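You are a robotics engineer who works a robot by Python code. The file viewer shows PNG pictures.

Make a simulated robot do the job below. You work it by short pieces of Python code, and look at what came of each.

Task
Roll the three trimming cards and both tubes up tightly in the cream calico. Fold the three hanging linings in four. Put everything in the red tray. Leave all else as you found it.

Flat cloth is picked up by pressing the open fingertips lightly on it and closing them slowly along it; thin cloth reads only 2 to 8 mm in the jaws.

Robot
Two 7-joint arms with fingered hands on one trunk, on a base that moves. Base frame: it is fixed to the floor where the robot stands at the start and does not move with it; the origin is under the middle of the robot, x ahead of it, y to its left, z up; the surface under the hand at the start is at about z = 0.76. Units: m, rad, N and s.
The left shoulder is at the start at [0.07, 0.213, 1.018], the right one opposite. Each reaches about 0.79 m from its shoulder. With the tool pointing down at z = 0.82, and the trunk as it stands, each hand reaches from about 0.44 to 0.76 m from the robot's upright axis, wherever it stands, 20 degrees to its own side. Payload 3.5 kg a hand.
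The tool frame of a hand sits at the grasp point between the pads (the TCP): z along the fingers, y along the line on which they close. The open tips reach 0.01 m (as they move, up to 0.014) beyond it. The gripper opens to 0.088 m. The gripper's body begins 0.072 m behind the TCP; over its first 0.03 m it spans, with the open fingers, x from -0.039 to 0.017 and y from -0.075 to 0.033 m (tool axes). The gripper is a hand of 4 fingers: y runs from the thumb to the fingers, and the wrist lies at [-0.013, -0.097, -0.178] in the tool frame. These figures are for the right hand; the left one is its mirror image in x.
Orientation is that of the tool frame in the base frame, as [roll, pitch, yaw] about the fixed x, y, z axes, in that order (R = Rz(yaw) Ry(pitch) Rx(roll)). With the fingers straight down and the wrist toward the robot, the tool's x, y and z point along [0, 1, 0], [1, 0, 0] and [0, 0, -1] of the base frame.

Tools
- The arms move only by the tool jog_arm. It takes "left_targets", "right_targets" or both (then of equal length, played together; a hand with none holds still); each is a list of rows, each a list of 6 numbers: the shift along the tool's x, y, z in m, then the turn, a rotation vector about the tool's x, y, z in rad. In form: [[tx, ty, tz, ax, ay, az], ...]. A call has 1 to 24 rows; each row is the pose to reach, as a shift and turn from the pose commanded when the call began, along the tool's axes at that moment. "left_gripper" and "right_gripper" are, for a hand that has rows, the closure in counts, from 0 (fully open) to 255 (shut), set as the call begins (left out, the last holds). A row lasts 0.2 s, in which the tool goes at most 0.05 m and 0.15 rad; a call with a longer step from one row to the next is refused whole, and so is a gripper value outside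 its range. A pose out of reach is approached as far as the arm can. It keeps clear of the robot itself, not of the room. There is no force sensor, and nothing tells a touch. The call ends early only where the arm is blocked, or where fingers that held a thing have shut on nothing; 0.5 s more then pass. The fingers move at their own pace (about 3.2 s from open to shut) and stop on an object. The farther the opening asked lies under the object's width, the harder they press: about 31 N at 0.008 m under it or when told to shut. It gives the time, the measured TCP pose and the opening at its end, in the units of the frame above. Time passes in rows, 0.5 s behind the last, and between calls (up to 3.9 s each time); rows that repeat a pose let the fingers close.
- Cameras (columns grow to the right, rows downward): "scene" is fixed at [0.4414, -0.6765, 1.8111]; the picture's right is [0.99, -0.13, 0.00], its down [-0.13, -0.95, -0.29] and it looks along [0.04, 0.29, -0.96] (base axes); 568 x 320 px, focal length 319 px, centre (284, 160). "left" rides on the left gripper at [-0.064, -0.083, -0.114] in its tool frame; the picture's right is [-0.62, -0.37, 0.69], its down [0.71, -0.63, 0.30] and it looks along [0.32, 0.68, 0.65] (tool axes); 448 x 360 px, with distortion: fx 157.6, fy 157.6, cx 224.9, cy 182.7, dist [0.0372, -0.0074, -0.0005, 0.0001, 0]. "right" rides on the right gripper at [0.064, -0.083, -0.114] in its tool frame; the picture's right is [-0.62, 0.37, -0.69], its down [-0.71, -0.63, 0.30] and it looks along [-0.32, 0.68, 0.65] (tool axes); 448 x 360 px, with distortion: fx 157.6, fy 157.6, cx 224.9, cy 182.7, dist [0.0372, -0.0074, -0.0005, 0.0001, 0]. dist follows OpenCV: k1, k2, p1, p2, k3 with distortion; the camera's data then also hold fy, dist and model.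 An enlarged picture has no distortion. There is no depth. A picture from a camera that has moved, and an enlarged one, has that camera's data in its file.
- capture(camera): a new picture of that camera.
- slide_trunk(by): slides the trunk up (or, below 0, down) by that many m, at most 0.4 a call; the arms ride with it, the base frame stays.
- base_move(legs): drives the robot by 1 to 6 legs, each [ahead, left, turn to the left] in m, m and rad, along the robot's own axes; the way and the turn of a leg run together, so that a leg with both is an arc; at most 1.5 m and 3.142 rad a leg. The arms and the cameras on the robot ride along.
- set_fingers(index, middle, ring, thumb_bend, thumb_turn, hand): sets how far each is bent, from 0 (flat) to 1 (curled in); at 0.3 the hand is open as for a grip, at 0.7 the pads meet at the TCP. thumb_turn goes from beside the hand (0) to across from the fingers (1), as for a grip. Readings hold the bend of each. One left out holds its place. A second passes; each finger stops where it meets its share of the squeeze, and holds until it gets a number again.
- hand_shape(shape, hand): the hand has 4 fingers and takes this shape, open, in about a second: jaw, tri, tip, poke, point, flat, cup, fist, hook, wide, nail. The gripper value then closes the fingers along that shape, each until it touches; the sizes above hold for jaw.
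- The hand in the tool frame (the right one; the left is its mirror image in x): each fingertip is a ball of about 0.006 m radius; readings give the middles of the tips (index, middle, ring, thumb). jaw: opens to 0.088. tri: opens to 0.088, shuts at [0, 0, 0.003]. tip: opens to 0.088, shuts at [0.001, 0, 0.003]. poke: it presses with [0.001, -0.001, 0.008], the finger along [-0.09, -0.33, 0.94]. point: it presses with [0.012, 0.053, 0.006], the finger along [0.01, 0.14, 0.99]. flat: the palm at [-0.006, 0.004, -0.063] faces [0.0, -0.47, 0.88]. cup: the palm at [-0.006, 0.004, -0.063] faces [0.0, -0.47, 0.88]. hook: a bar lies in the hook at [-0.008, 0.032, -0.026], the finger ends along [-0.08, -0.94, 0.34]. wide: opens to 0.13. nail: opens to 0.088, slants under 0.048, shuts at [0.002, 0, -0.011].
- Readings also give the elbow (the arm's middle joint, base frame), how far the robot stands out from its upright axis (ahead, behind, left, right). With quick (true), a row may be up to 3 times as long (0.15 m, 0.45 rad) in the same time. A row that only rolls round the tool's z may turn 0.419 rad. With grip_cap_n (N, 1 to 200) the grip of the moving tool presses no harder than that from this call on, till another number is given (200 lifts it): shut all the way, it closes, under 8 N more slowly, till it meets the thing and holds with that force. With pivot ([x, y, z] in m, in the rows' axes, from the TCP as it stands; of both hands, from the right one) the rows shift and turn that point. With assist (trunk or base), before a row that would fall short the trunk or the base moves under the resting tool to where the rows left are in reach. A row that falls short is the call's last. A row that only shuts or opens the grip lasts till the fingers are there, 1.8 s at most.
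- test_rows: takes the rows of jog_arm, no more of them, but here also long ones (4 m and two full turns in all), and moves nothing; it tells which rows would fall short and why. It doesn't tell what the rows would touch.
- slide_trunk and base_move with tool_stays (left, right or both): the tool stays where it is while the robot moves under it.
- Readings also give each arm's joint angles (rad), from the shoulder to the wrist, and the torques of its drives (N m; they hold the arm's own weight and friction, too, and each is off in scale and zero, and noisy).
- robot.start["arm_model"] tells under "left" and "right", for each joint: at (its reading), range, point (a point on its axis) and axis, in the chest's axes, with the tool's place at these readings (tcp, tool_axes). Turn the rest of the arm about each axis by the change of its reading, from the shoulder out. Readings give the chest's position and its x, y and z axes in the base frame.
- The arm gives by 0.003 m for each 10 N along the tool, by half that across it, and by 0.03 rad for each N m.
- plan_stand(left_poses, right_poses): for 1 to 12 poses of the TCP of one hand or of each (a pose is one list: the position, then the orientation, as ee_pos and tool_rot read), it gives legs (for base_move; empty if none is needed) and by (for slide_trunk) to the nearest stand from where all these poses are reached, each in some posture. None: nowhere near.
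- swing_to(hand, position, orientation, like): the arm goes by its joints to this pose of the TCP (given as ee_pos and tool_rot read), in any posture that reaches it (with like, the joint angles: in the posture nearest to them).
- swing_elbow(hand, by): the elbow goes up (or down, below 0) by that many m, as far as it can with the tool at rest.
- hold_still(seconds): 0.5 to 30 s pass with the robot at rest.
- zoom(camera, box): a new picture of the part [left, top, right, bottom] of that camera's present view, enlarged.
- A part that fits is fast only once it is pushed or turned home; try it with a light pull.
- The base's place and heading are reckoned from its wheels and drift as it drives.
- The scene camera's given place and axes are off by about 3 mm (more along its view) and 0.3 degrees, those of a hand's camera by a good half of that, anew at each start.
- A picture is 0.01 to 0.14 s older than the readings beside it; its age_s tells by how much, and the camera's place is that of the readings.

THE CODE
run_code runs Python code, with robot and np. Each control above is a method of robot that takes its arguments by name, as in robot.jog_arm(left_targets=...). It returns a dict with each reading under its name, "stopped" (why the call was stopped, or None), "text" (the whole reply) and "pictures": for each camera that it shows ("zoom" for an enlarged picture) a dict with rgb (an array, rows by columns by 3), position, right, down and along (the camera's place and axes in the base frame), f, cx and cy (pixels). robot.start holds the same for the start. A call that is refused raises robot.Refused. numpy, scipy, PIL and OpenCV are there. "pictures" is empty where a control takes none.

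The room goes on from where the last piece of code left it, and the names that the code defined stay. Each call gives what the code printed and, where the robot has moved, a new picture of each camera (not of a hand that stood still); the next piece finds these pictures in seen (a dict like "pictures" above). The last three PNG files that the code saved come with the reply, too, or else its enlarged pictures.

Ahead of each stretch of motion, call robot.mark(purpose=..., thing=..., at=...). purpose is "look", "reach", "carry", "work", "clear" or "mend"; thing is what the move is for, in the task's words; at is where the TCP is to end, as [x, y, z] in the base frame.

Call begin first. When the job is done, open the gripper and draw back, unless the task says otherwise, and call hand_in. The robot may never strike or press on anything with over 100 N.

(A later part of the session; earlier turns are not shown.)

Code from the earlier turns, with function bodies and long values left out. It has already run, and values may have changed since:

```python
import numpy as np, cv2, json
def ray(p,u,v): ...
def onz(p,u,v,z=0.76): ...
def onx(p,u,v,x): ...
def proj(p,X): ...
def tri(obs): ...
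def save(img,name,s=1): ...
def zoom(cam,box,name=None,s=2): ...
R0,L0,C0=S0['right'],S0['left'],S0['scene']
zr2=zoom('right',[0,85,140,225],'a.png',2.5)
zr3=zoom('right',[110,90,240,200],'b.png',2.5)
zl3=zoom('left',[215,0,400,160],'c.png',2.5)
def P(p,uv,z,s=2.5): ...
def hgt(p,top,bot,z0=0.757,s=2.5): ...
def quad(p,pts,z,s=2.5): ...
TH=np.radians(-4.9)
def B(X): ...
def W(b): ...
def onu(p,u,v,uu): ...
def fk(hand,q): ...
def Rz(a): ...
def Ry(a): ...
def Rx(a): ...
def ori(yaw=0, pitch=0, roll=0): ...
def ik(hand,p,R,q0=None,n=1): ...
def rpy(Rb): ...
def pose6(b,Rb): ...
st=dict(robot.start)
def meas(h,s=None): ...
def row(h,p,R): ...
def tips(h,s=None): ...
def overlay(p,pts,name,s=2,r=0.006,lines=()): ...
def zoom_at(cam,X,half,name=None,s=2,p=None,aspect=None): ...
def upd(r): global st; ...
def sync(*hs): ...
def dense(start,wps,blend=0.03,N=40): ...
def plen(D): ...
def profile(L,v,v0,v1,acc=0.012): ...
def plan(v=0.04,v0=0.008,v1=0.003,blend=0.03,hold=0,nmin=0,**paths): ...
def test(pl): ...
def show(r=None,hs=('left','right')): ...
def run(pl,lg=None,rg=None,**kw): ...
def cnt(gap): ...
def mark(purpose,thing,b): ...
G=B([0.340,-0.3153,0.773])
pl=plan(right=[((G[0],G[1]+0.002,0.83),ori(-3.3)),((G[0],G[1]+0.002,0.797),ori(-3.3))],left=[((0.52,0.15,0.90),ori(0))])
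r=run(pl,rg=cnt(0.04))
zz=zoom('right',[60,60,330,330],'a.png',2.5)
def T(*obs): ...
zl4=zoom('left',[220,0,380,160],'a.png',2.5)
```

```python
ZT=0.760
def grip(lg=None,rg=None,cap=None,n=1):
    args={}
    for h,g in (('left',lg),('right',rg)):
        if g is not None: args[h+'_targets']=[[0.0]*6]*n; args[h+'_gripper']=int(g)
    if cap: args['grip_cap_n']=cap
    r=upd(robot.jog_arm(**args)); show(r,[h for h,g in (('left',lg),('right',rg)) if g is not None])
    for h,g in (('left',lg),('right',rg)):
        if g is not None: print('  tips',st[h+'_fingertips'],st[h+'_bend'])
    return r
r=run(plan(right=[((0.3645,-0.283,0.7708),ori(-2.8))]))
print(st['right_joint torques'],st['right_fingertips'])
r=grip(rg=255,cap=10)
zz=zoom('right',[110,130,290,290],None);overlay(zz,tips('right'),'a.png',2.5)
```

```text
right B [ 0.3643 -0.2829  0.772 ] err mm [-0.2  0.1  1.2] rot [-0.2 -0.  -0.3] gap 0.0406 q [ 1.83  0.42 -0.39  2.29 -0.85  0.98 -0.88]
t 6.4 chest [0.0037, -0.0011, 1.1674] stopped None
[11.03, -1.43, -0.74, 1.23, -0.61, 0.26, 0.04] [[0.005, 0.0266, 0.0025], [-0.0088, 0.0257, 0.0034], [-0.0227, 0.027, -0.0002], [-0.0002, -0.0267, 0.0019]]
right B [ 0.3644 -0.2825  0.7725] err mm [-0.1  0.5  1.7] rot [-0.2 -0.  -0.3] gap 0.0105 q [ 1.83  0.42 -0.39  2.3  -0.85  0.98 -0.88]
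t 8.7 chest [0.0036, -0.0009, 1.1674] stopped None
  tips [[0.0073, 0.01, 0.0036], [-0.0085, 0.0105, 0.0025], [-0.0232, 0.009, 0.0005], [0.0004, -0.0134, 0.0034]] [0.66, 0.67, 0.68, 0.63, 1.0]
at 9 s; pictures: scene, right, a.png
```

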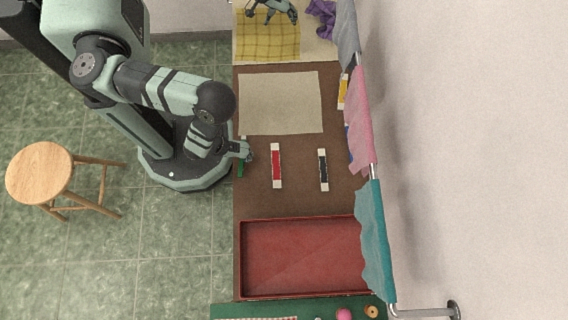

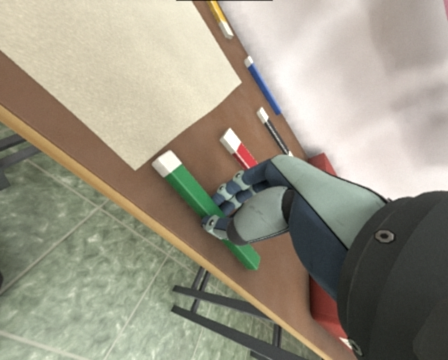

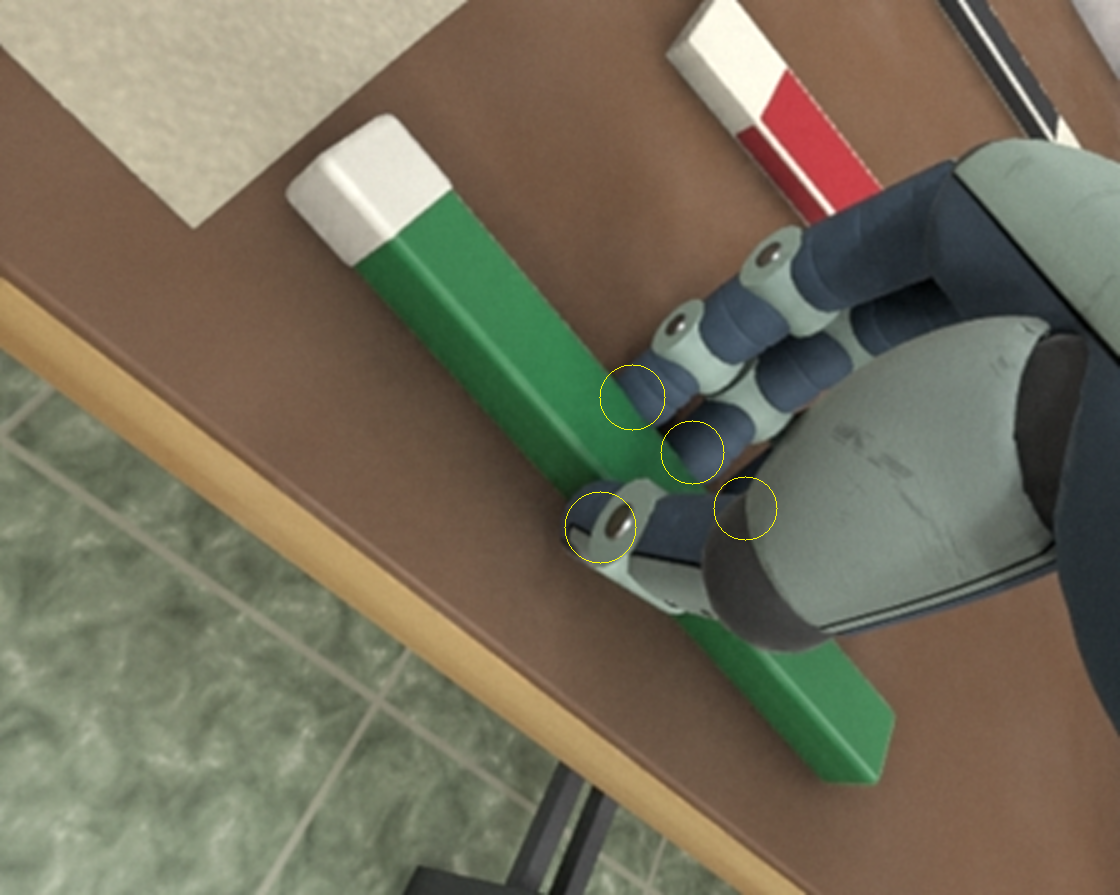

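```python
def quadB(p,pts,z,s=2.5):
    Q=np.array([B(P(p,q,z,s)) for q in pts])
    a=(Q[0]+Q[1])/2;b=(Q[2]+Q[3])/2;d=a-b
    return dict(c=Q.mean(0),L=round(float(np.linalg.norm(d)),4),w=(round(float(np.linalg.norm(Q[0]-Q[1])),4),round(float(np.linalg.norm(Q[2]-Q[3])),4)),yaw=round(float(np.degrees(np.arctan2(-d[0],d[1]))),1))
for zt in (0.772,0.774): print(quadB(zz,[(320,150),(392,114),(896,714),(878,780)],zt))
print(hgt(zz,(395,238),(354,267),0.76))
print('NR',B(P(zz,(194,229),0.761)))
print('FL',T((zl4,511,757,2.5),(L0,611,418,2.5)))
print('yellow',T((zl4,734,212,2.5),(zl3,400,526,2.5)),T((zl4,367,576,2.5),(zl3,146,757,2.5)),T((zl4,403,618,2.5),(zl3,166,798,2.5)))
```

```text
{'c': array([ 0.3634, -0.2861,  0.772 ]), 'L': 0.149, 'w': (0.0145, 0.0138), 'yaw': -7.0}
{'c': array([ 0.362 , -0.2848,  0.774 ]), 'L': 0.1464, 'w': (0.0143, 0.0135), 'yaw': -7.0}
0.013364803684209337
NR [ 0.3492 -0.207   0.761 ]
FL (array([0.6596, 0.0442, 0.7525]), array([0.0018, 0.0018]))
yellow (array([ 0.7428, -0.1305,  0.7613]), array([0.0017, 0.0017])) (array([0.7747, 0.0192, 0.7604]), array([0.0014, 0.0014])) (array([0.7471, 0.0246, 0.7544]), array([0.0014, 0.0014]))
at 9 s; pictures: none, as the robot has not moved
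```

```python
def base_to(u,v,hd=0.0,**kw):
    x,y,h=st['robot x, y, heading'];tgt=W((u,v,0));dh=TH+np.radians(hd)-h
    d=Rz(-np.degrees(h+dh/2))@(tgt-np.array([x,y,0]))
    r=upd(robot.base_move(legs=[[float(d[0]),float(d[1]),float(dh)]],**kw));sync()
    x,y,h=st['robot x, y, heading'];print('base',B([x,y,0]),np.degrees(h-TH));show(r);return r
mark('carry','green tube',(0.715,-0.25,0.773))
tgt=B([0.632,-0.131,0.795])
pl=plan(right=[((0.3645,-0.283,0.80),ori(-2.8),0.02),((0.45,-0.20,0.805),ori(3),0.05),(tgt,ori(10.5))]);r=test(pl)
if 'every row' in r['text']:
    r=run(pl)
    if not r['stopped']: r=base_to(0.06,-0.12)
```

```text
13 rows: every row is in reach
right B [ 0.6404 -0.0767  0.7972] err mm [-0.5 -0.1  2.2] rot [-0.2 -0.1  0. ] gap 0.01 q [ 1.84 -0.18 -0.04  1.3  -0.03  0.12  0.1 ]
t 12.1 chest [0.0047, -0.0001, 1.1673] stopped None
base [ 0.0628 -0.121   0.    ] -0.027437038125078826
left B [ 0.5899 -0.013   0.9003] err mm [0. 0. 0.] rot [0. 0. 0.] gap 0.0876 q [ 2.2   0.16  0.52  1.93  0.5   0.33 -0.06]
right B [ 0.6921 -0.2507  0.7977] err mm [0. 0. 0.] rot [0. 0. 0.] gap 0.0097 q [ 1.84 -0.18 -0.04  1.3  -0.03  0.12  0.1 ]
t 14.1 chest [0.0541, -0.1241, 1.1672] stopped None
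at 14 s; pictures: scene, right, left
```

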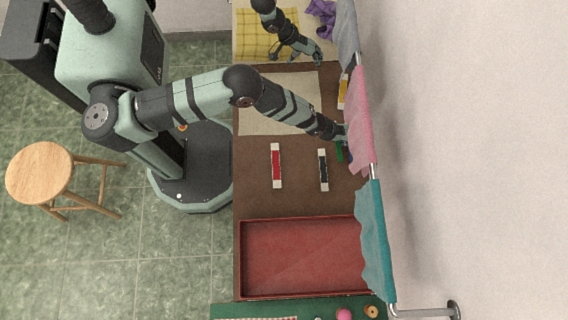

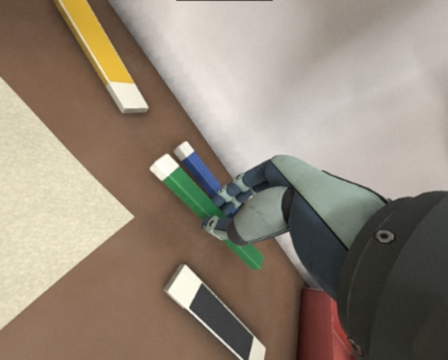

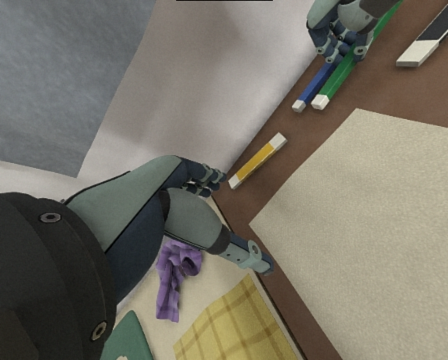

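```python
zz=zoom('right',[120,120,290,290],'a.png',2.5)
zl=zoom('left',[280,0,448,135],'b.png',2.5)
R2,L2=seen['right'],seen['left']
zy=zoom('right',[40,0,240,230],'c.png',2.5)
```

```text
at 14 s; pictures: a.png, b.png, c.png
```

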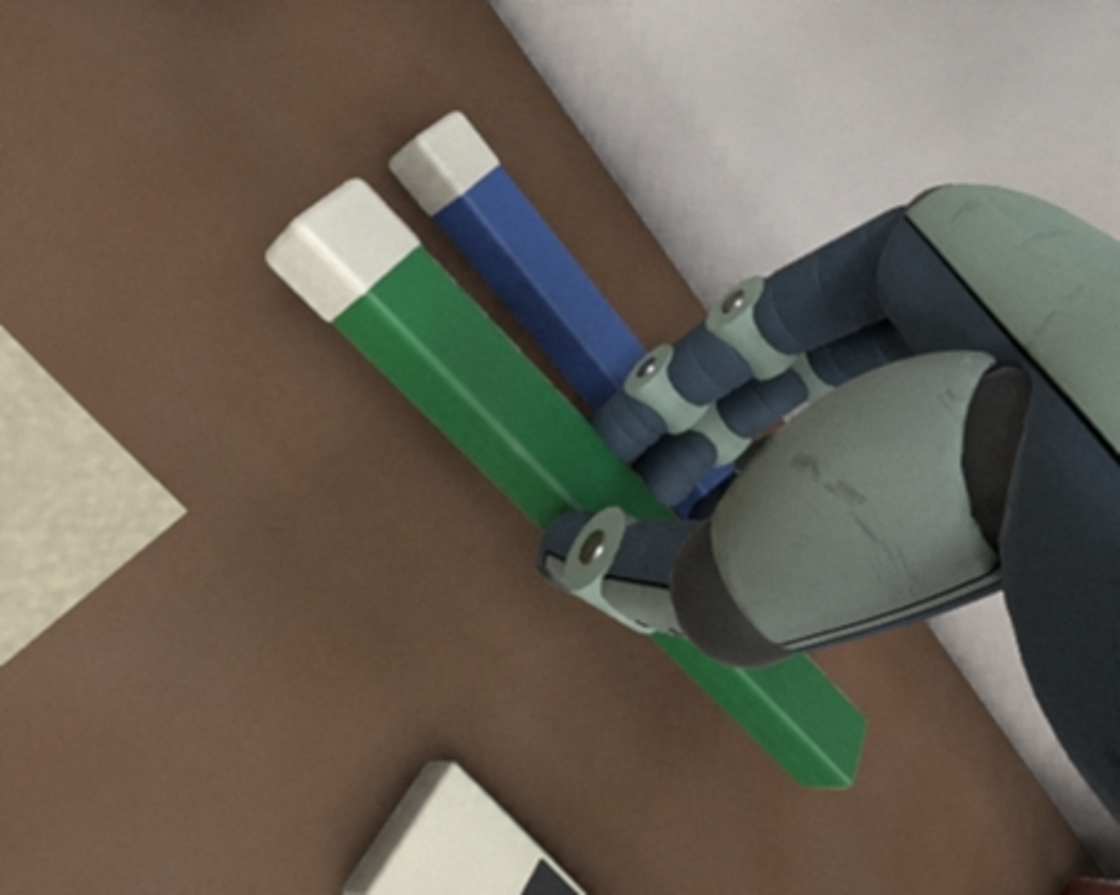

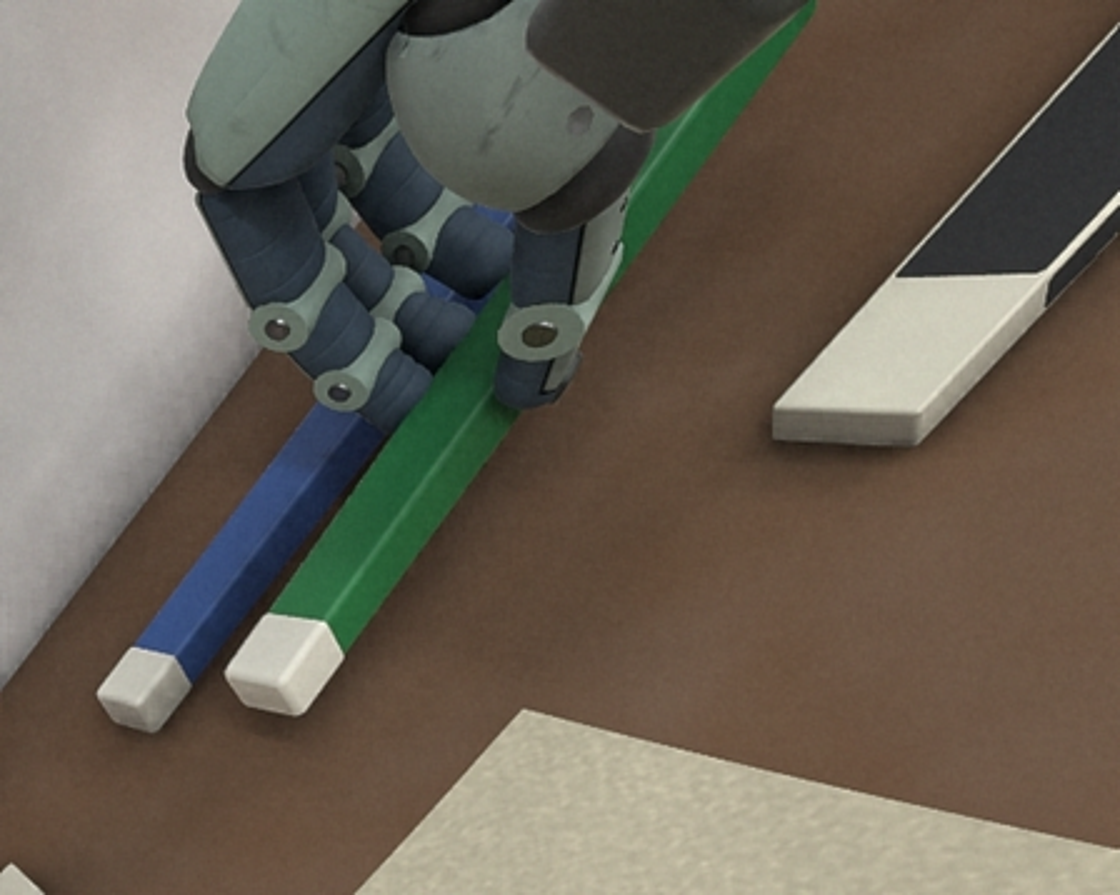

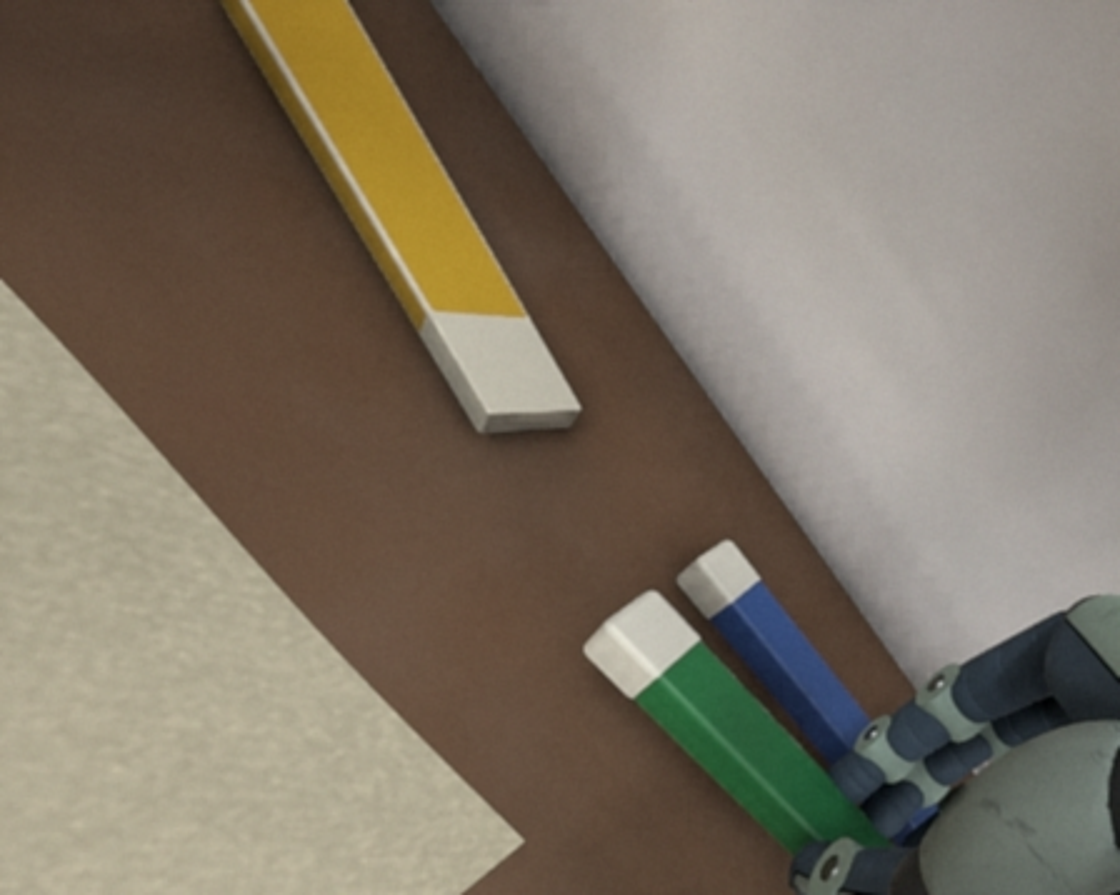

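```python
print('FR',T((zz,187,511,2.5),(zl,525,709,2.5)),B(P(zz,(187,511),0.761)),B(P(zl,(525,709),0.761)))
print('blue cap near top',T((zz,463,195,2.5),(zl,176,657,2.5)),'far',T((zz,500,165,2.5),(zl,134,646,2.5)),'bot',T((zz,433,216,2.5),(zl,192,683,2.5)))
print('green cap near top',T((zz,368,291,2.5),(zl,326,622,2.5)),'far',T((zz,421,244,2.5),(zl,268,613,2.5)),'bot',T((zz,332,322,2.5),(zl,344,655,2.5)))
print('blue far edge',B(P(zz,(500,165),0.7735)),B(P(zz,(645,350),0.7735)),'near edge',B(P(zz,(463,195),0.7735)),B(P(zz,(615,385),0.7735)), 'end',B(P(zz,(460,110),0.7735)))
print('green',quadB(zz,[(300,222),(360,177),(868,718),(852,785)],0.799))
print('yellow end',B(P(zy,(486,412),0.768)),B(P(zy,(582,407),0.768)),B(P(zy,(348,0),0.768)),hgt(zy,(486,412),(481,433),0.76))
print('wall',B(P(zz,(490,0),0.76)),B(P(zz,(1080,840),0.76)))
print('black',B(P(zz,(455,762),0.768)))
```

```text
FR (array([ 0.6528, -0.2066,  0.7548]), array([0.0007, 0.0007])) [ 0.6501 -0.2064  0.761 ] [ 0.6499 -0.203   0.761 ]
blue cap near top (array([ 0.7371, -0.1925,  0.7648]), array([0.0004, 0.0004])) far (array([ 0.7521, -0.192 ,  0.7655]), array([0.0004, 0.0004])) bot (array([ 0.7357, -0.1921,  0.7541]), array([0.0007, 0.0007]))
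green cap near top (array([ 0.6841, -0.1958,  0.7899]), array([0.0003, 0.0003])) far (array([ 0.6991, -0.195 ,  0.7899]), array([0.0005, 0.0005])) bot (array([ 0.6832, -0.1964,  0.7778]), array([0.0007, 0.0007]))
blue far edge [ 0.7432 -0.1921  0.7735] [ 0.7443 -0.2475  0.7735] near edge [ 0.7286 -0.1925  0.7735] [ 0.7293 -0.2468  0.7735] end [ 0.7437 -0.1775  0.7735]
green {'c': array([ 0.6899, -0.2562,  0.799 ]), 'L': 0.1499, 'w': (0.0138, 0.0148), 'yaw': 5.0}
yellow end [ 0.7091 -0.123   0.768 ] [ 0.7347 -0.1279  0.768 ] [ 0.7576 -0.0192  0.768 ] 0.0077108155982063
wall [ 0.7922 -0.1562  0.76  ] [ 0.7843 -0.508   0.76  ]
black [ 0.6495 -0.2684  0.768 ]
at 14 s; pictures: none, as the robot has not moved
```

```python
mark('carry','green tube',(0.7065,-0.247,0.7728))
pl=plan(right=[((0.7065,-0.247,0.785),ori(2.2),0.01),((0.7065,-0.247,0.7728),ori(2.2))]);test(pl)
r=run(pl)
r=grip(rg=cnt(0.021))
mark('reach','both tubes',(0.721,-0.249,0.771))
r=run(plan(right=[((0.7065,-0.247,0.790),ori(2.2))]))
zz=zoom('right',[120,120,290,290],'a.png',2.5)
zl=zoom('left',[280,0,448,135],'b.png',2.5)
```

```text
3 rows: every row is in reach
right B [ 0.7067 -0.2477  0.7728] err mm [ 0.2 -0.7  0. ] rot [ 0. -0. -0.] gap 0.0092 q [ 1.72 -0.18 -0.03  1.14  0.04  0.06  0.14]
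t 15.7 chest [0.0542, -0.1242, 1.1672] stopped None
right B [ 0.7067 -0.2476  0.7728] err mm [ 0.2 -0.6  0. ] rot [ 0. -0. -0.] gap 0.0185 q [ 1.72 -0.18 -0.03  1.14  0.04  0.06  0.14]
t 17.4 chest [0.0542, -0.1242, 1.1672] stopped None
  tips [[0.0035, 0.0163, 0.0043], [-0.0091, 0.0155, 0.0046], [-0.0232, 0.0172, -0.0005], [0.0, -0.0186, 0.0033]] [0.59, 0.6, 0.6, 0.62, 1.0]
right B [ 0.7068 -0.2469  0.7901] err mm [0.3 0.1 0.1] rot [ 0.  -0.1 -0. ] gap 0.0184 q [ 1.78 -0.18 -0.03  1.19  0.03  0.06  0.15]
t 18.2 chest [0.054, -0.1241, 1.1672] stopped None
at 18 s; pictures: scene, right, a.png, b.png
```

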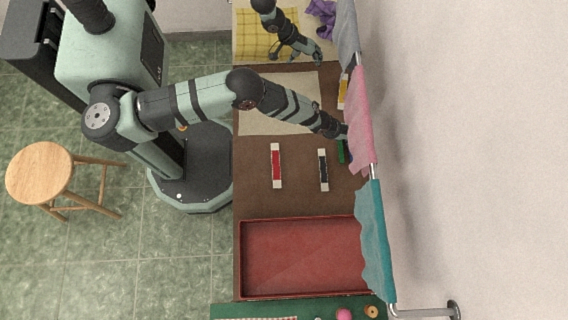

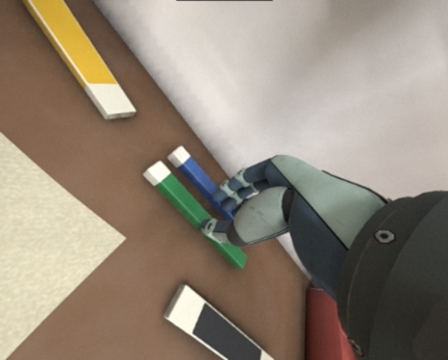

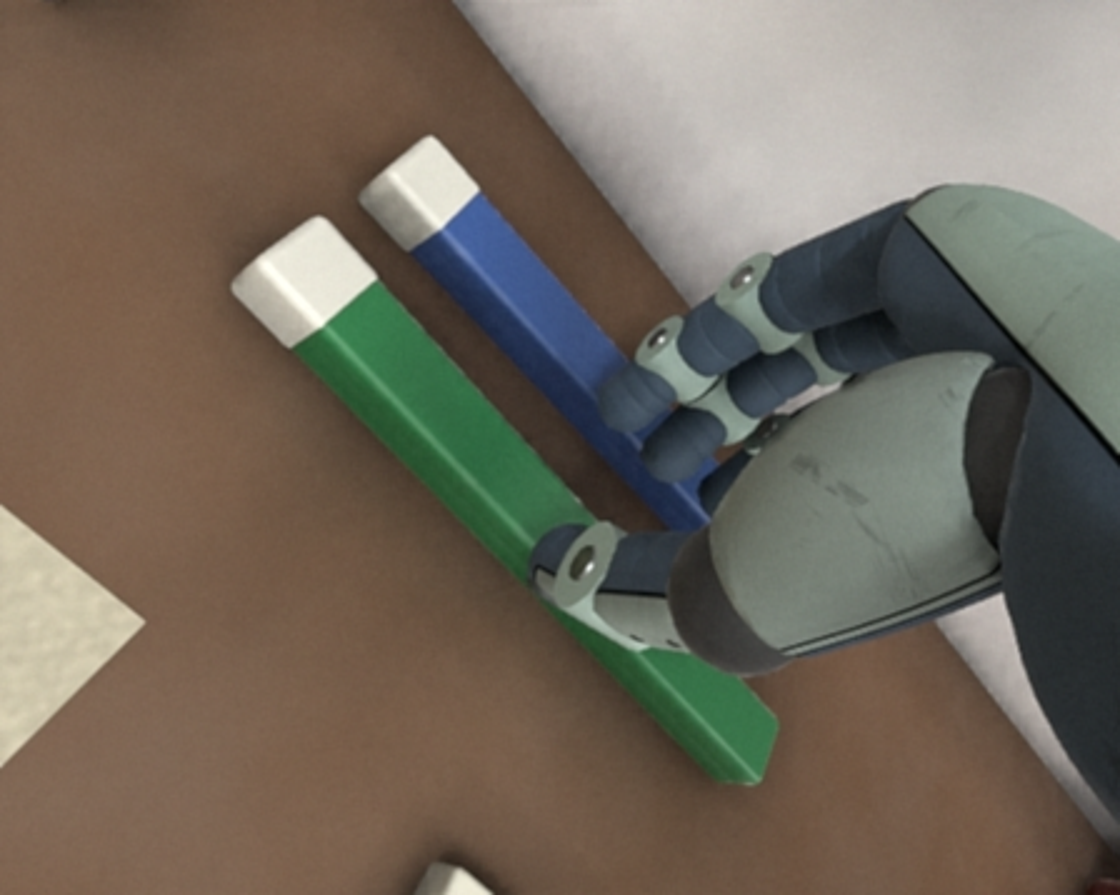

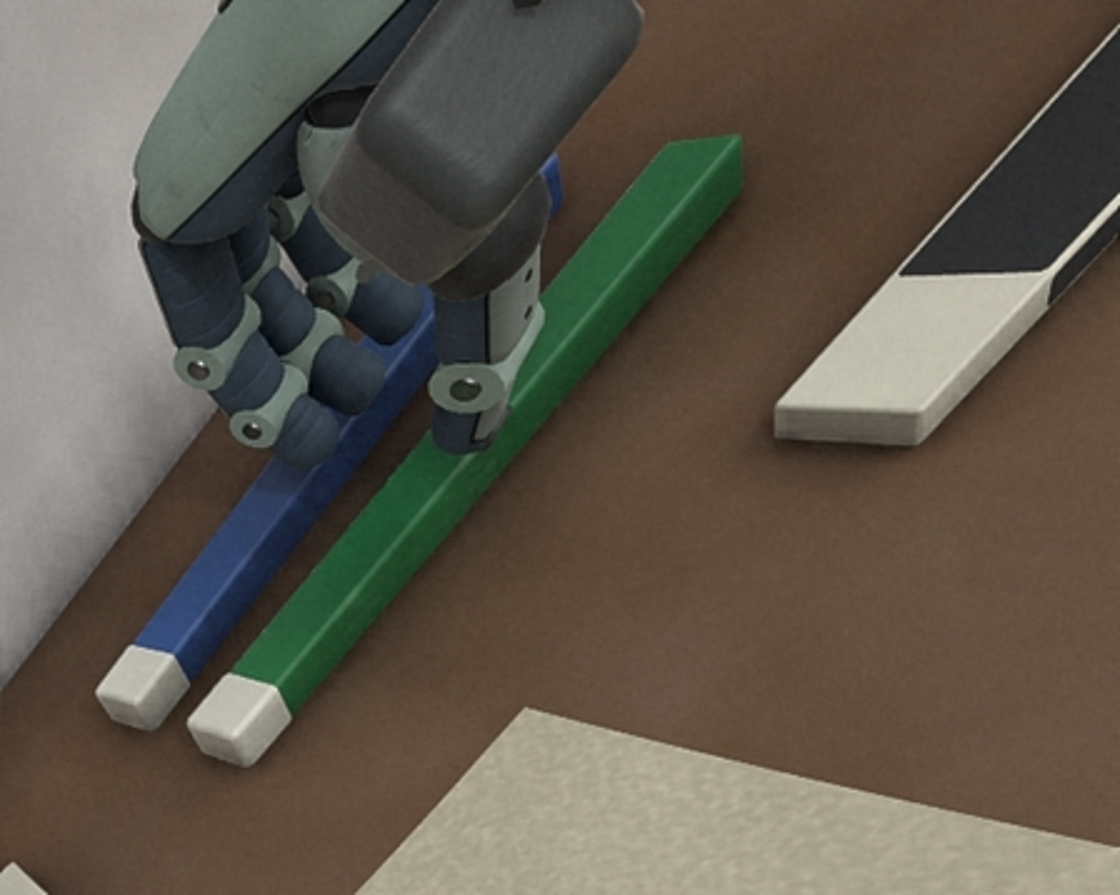

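```python
print(quadB(zz,[(268,253),(322,215),(779,722),(760,781)],0.7735))
pl=plan(v=0.01,right=[((0.716,-0.249,0.790),ori(1.5),0.004),((0.7205,-0.250,0.788),ori(1.5),0.004),((0.7205,-0.250,0.7708),ori(1.5))],nmin=12);
pl['right']=[pl['right'][0]]*2+pl['right'];test(pl)
print([B(p)[2].round(4) for p,R in pl['right']])
r=run(pl,rg=cnt(0.064))
r=grip(rg=255,cap=10)
zz=zoom('right',[120,120,290,290],'a.png',2.5)
zl=zoom('left',[280,0,448,135],'b.png',2.5)
```

```text
{'c': array([ 0.7036, -0.2491,  0.7735]), 'L': 0.1431, 'w': (0.0128, 0.0135), 'yaw': -1.3}
14 rows: every row is in reach
[np.float64(0.79), np.float64(0.79), np.float64(0.79), np.float64(0.79), np.float64(0.7899), np.float64(0.7893), np.float64(0.7876), np.float64(0.7848), np.float64(0.7819), np.float64(0.779), np.float64(0.7761), np.float64(0.7743), np.float64(0.7726), np.float64(0.7708)]
right B [ 0.721  -0.2507  0.7704] err mm [ 0.5 -0.7 -0.4] rot [-0.1  0.1  0.2] gap 0.061 q [ 1.67 -0.17 -0.04  1.03  0.04  0.    0.14]
t 21.3 chest [0.0542, -0.1242, 1.1671] stopped None
right B [ 0.7213 -0.2507  0.7711] err mm [ 0.8 -0.7  0.3] rot [-0.1  0.1  0.1] gap 0.024 q [ 1.68 -0.17 -0.04  1.03  0.04  0.    0.14]
t 26.7 chest [0.054, -0.1241, 1.1672] stopped None
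  tips [[0.0053, 0.018, 0.0037], [-0.0087, 0.0172, 0.0042], [-0.0229, 0.0152, 0.0006], [0.0005, -0.0225, 0.0032]] [0.59, 0.6, 0.62, 0.57, 1.0]
at 27 s; pictures: scene, right, a.png, b.png
```

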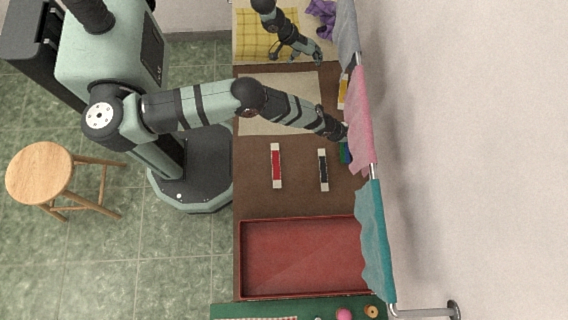

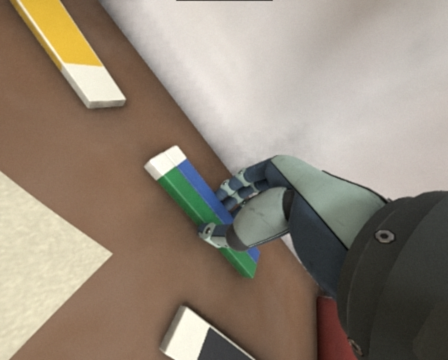

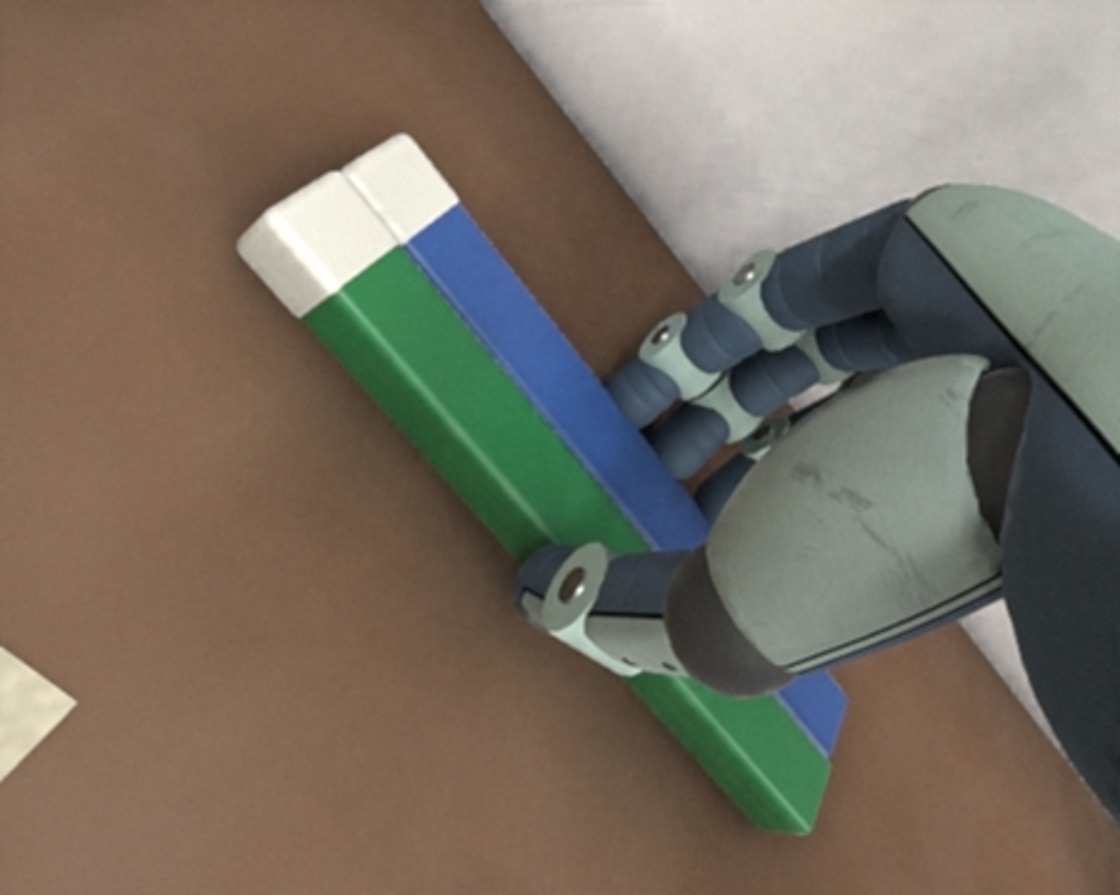

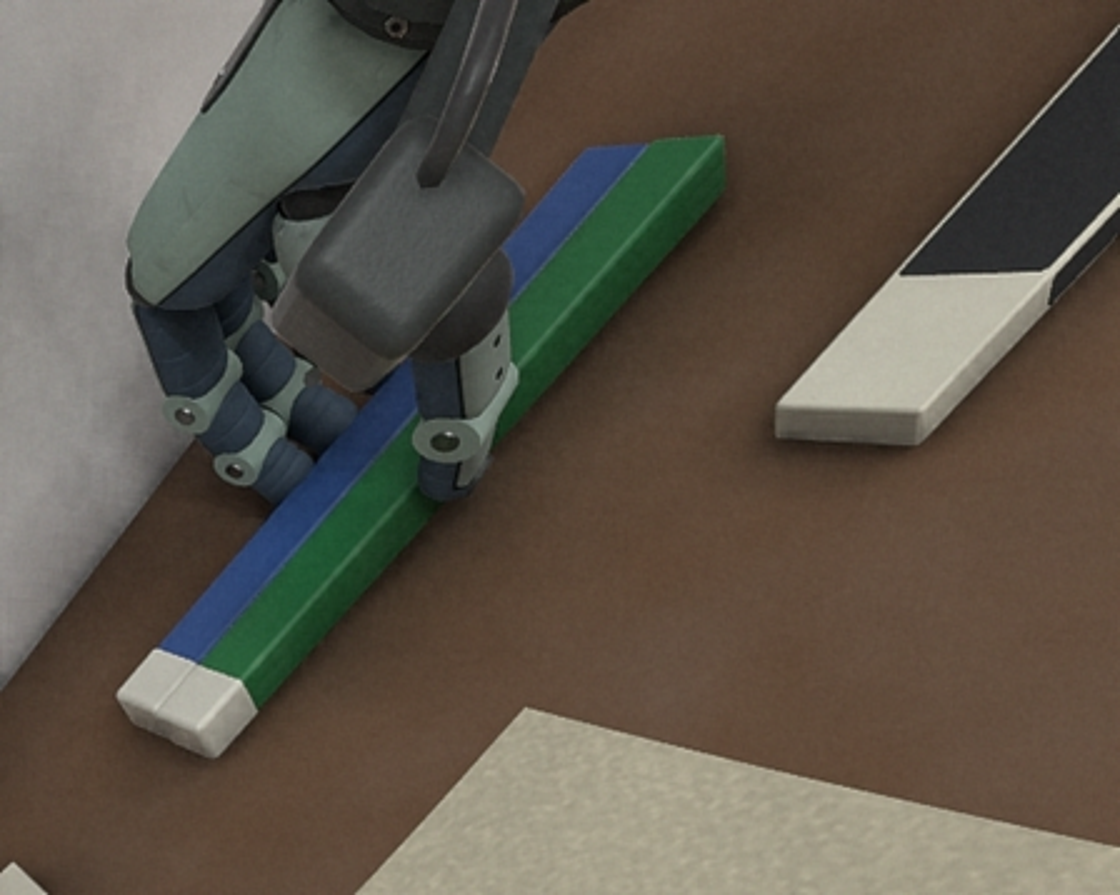

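```python
q=quadB(zz,[(273,209),(406,132),(849,703),(810,832)],0.7725);print(q)
print('FR',B(P(zz,(77,703),0.76)),'FL',B(P(L2,(250,221),0.757,1)),B(P(L2,(250,221),0.761,1)))
mark('carry','both tubes',(0.535,-0.083,0.773))
pl=plan(right=[((0.715,-0.250,0.795),ori(1.5),0.015),((0.62,-0.17,0.805),ori(3),0.04),((0.537,-0.083,0.80),ori(4),0.015),((0.537,-0.083,0.785),ori(4))],left=[((0.60,0.16,0.88),ori(0))]);r=test(pl)
if 'every row' in r['text']: r=run(pl)
zz=zoom('right',[120,120,290,290],'a.png',2.5)
zl=zoom('left',[250,0,448,160],'b.png',2.5)
```

```text
{'c': array([ 0.7179, -0.2509,  0.7725]), 'L': 0.1447, 'w': (0.0294, 0.0277), 'yaw': -4.3}
FR [ 0.6508 -0.208   0.76  ] FL [0.6564 0.041  0.757 ] [0.654  0.0393 0.761 ]
11 rows: every row is in reach
right B [ 0.5377 -0.0841  0.7847] err mm [ 0.7 -1.1 -0.3] rot [-0.1  0.3  0.1] gap 0.0 q [ 1.74 -0.2   0.78  1.62  0.85  0.51  0.18]
left B [0.5998 0.1587 0.8804] err mm [-0.2 -1.3  0.4] rot [-0.1  0.2 -0.1] gap 0.0876 q [ 2.24  0.55  0.22  1.88  0.23  0.29 -0.48]
t 30.6 chest [0.0537, -0.1229, 1.1667] stopped None
at 31 s; pictures: scene, right, left, a.png, b.png
```

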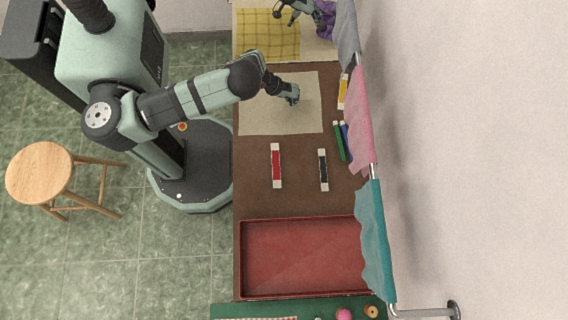

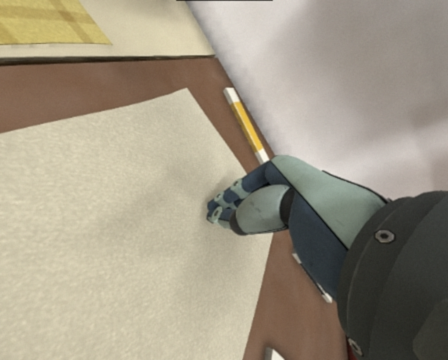

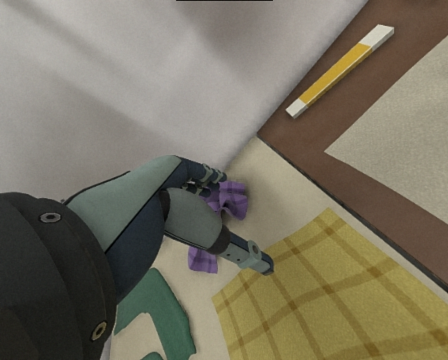

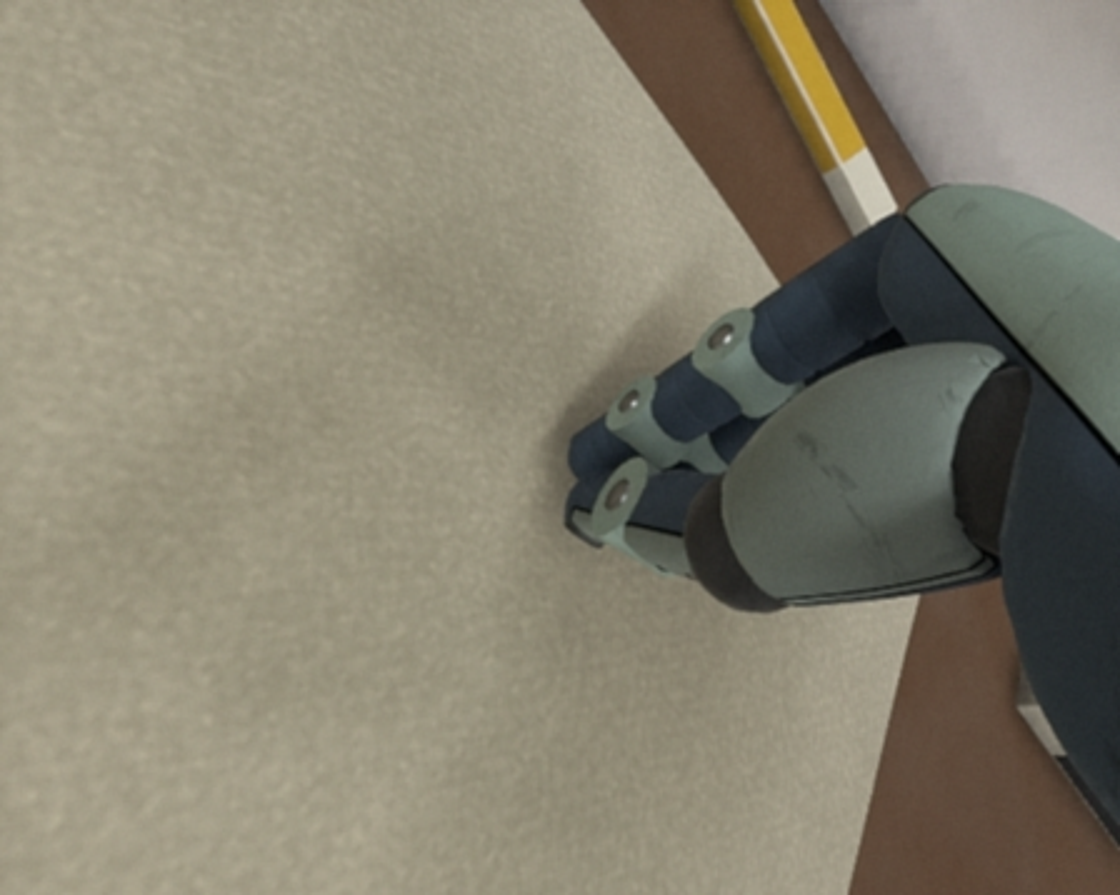

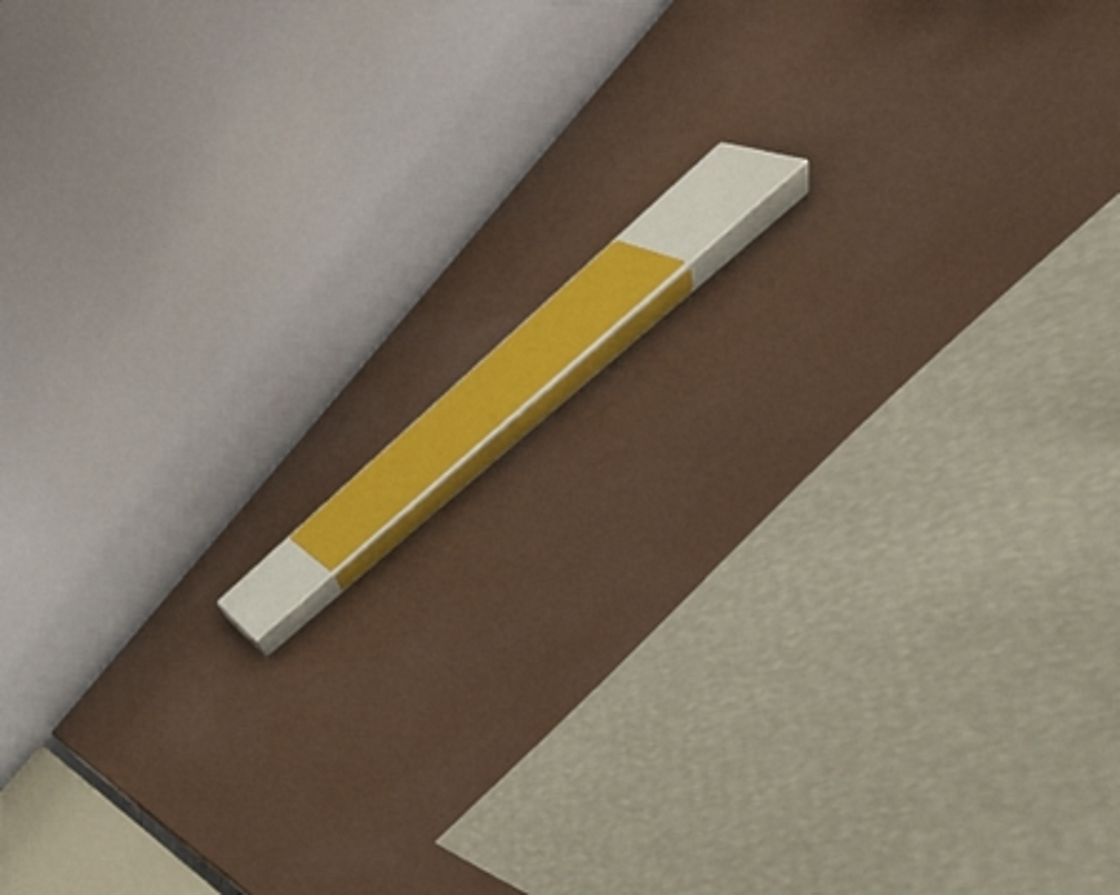

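```python
zs=zoom('scene',[290,105,400,167],'a.png',2)
print(quadB(zl,[(218,603),(262,642),(808,160),(722,142)],0.765))
print(quadB(zl,[(218,603),(262,642),(808,160),(722,142)],0.768))
zyl=zl
print(T((zl,218,603,2.5),(zl4,367,576,2.5)),T((zl,722,142,2.5),(zl4,734,212,2.5)))
```

```text
{'c': array([ 0.7345, -0.0458,  0.765 ]), 'L': 0.1474, 'w': (0.0265, 0.0248), 'yaw': -11.2}
{'c': array([ 0.7317, -0.0439,  0.768 ]), 'L': 0.1455, 'w': (0.0262, 0.0245), 'yaw': -11.2}
(array([0.7557, 0.0246, 0.7719]), array([0.0019, 0.0019])) (array([ 0.7373, -0.1262,  0.7618]), array([0.002, 0.002]))
at 32 s; pictures: a.png
```

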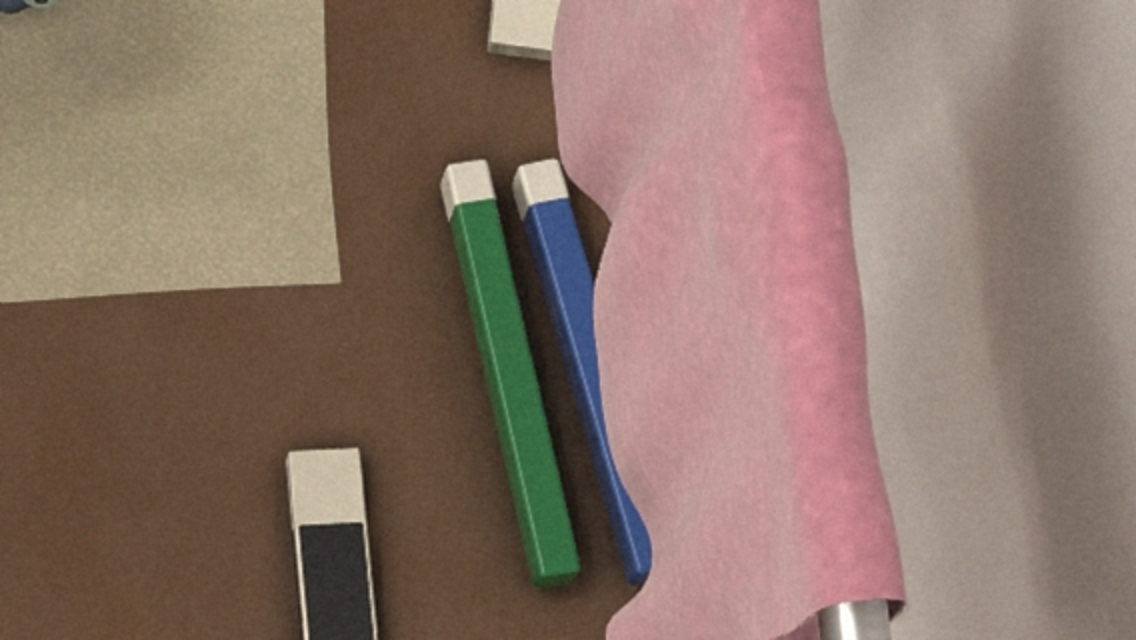

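```python
qg=quadB(zs,[(449,165),(486,160),(579,569),(541,575)],0.772,2);print(qg)
print('blue',B(P(zs,(521,163),0.772,2)),B(P(zs,(557,159),0.772,2)),B(P(zs,(636,574),0.772,2)))
print('FR',B(P(zs,(341,282),0.76,2)))
mark('mend','both tubes',(0.712,-0.245,0.768))
r=upd(robot.hand_shape(shape='tri',hand='right'));print(st['right_fingertips'],st['right_finger_gap'])
pl=plan(right=[((0.56,-0.11,0.805),ori(4),0.02),((0.69,-0.235,0.81),ori(7),0.02),((0.708,-0.247,0.795),ori(7))]);r=test(pl)
if 'every row' in r['text']: r=run(pl,rg=cnt(0.058))
print(st['right_fingertips'],st['right_joint torques'])
zz=zoom('right',[120,120,290,290],'a.png',2.5)
```

```text
{'c': array([ 0.709 , -0.2539,  0.772 ]), 'L': 0.1487, 'w': (0.0129, 0.0128), 'yaw': 6.4}
blue [ 0.719  -0.1811  0.772 ] [ 0.7315 -0.1802  0.772 ] [ 0.7423 -0.3297  0.772 ]
FR [ 0.6555 -0.2171  0.76  ]
[[0.008, 0.0452, 0.0042], [-0.0079, 0.0452, 0.0048], [-0.0219, -0.0071, -0.0447], [-0.0008, -0.0479, 0.0019]] 0.0806
10 rows: every row is in reach
right B [ 0.7093 -0.2479  0.7943] err mm [ 1.3 -0.9 -0.7] rot [ 0.  -0.1 -0.1] gap 0.058 q [ 1.72  0.13  0.5   1.17  0.31  0.1  -0.42]
t 35.3 chest [0.0541, -0.1235, 1.1667] stopped None
[[0.007, 0.0351, 0.003], [-0.0072, 0.0355, 0.0022], [-0.0209, -0.0064, -0.0469], [-0.0001, -0.0357, 0.0016]] [18.73, 0.31, 2.72, -3.43, -0.37, 0.37, 0.06]
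at 35 s; pictures: scene, right, a.png
```

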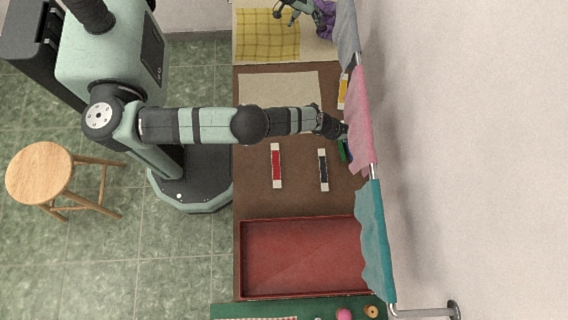

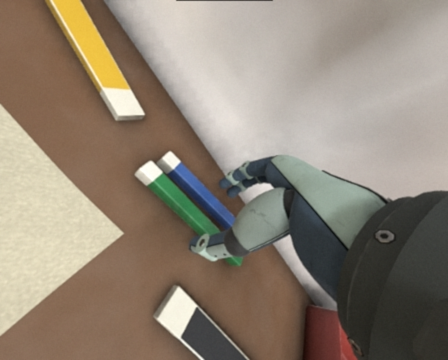

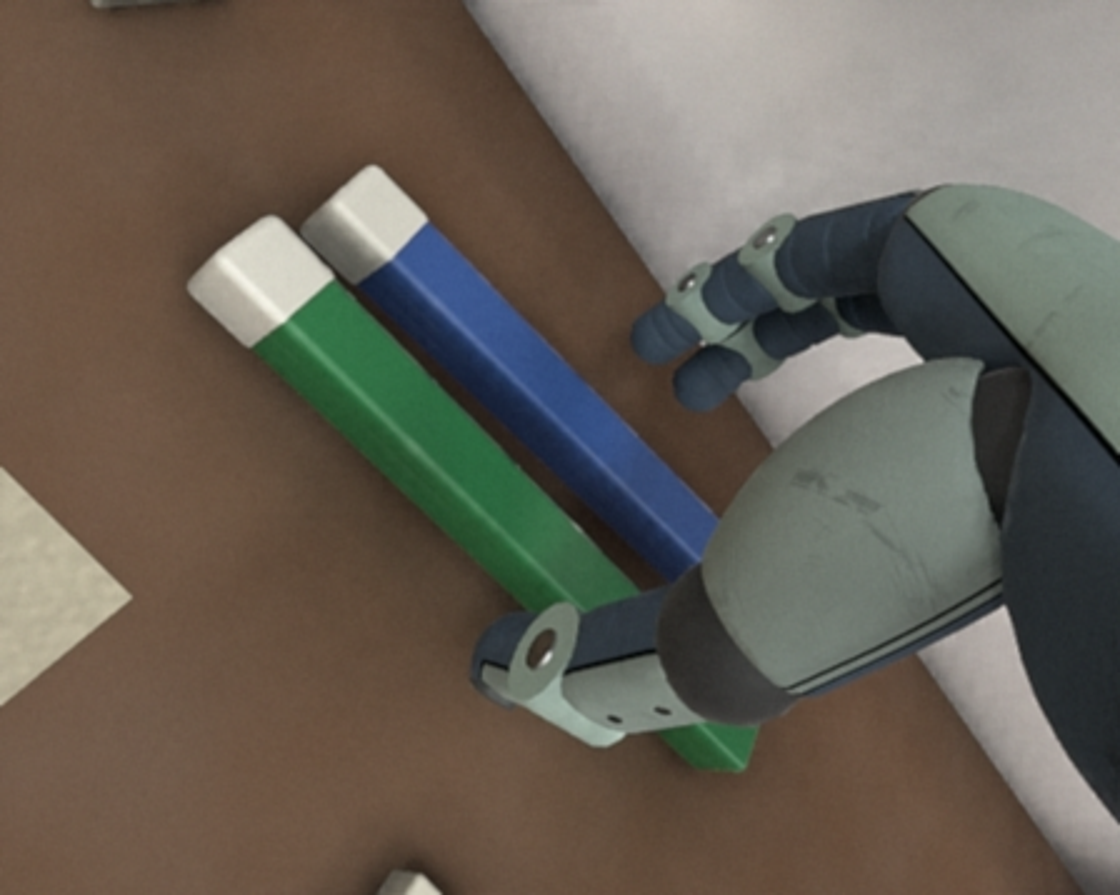

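```python
for zt in (0.773,0.770,0.767):
    a=B(P(zz,(219,248),zt));b=B(P(zz,(746,768),zt));print(zt,a,b,np.linalg.norm(a-b),'blue far',B(P(zz,(428,222),zt)),B(P(zz,(718,517),zt)))
pl=plan(right=[((0.7185,-0.245,0.785),ori(7),0.008),((0.7185,-0.245,0.766),ori(7))],v1=0.0015)
r=run(pl);print(st['right_fingertips'],st['right_joint torques'],st['right_bend'])
zz=zoom('right',[120,120,290,290],None);overlay(zz,tips('right'),'a.png',2.5)
```

```text
0.773 [ 0.6922 -0.174   0.773 ] [ 0.7062 -0.3217  0.773 ] 0.14837671925362098 blue far [ 0.7301 -0.1894  0.773 ] [ 0.7445 -0.2837  0.773 ]
0.77 [ 0.6938 -0.1736  0.77  ] [ 0.7081 -0.3245  0.77  ] 0.1516593900335683 blue far [ 0.7325 -0.1893  0.77  ] [ 0.7473 -0.2857  0.77  ]
0.767 [ 0.6955 -0.1731  0.767 ] [ 0.7101 -0.3274  0.767 ] 0.15494206081351566 blue far [ 0.735  -0.1893  0.767 ] [ 0.7501 -0.2877  0.767 ]
right B [ 0.7198 -0.2458  0.7653] err mm [ 1.3 -0.8 -0.7] rot [-0.1 -0.1 -0.2] gap 0.058 q [ 1.6   0.09  0.49  1.    0.28  0.06 -0.44]
t 36.5 chest [0.0541, -0.1235, 1.1667] stopped None
[[0.007, 0.0351, 0.003], [-0.0072, 0.0355, 0.0022], [-0.0209, -0.0064, -0.0469], [-0.0001, -0.0357, 0.0016]] [18.05, -0.62, 2.29, -4.0, -0.49, 0.18, -0.01] [0.43, 0.44, 0.95, 0.44, 0.99]
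at 36 s; pictures: scene, right, a.png
```

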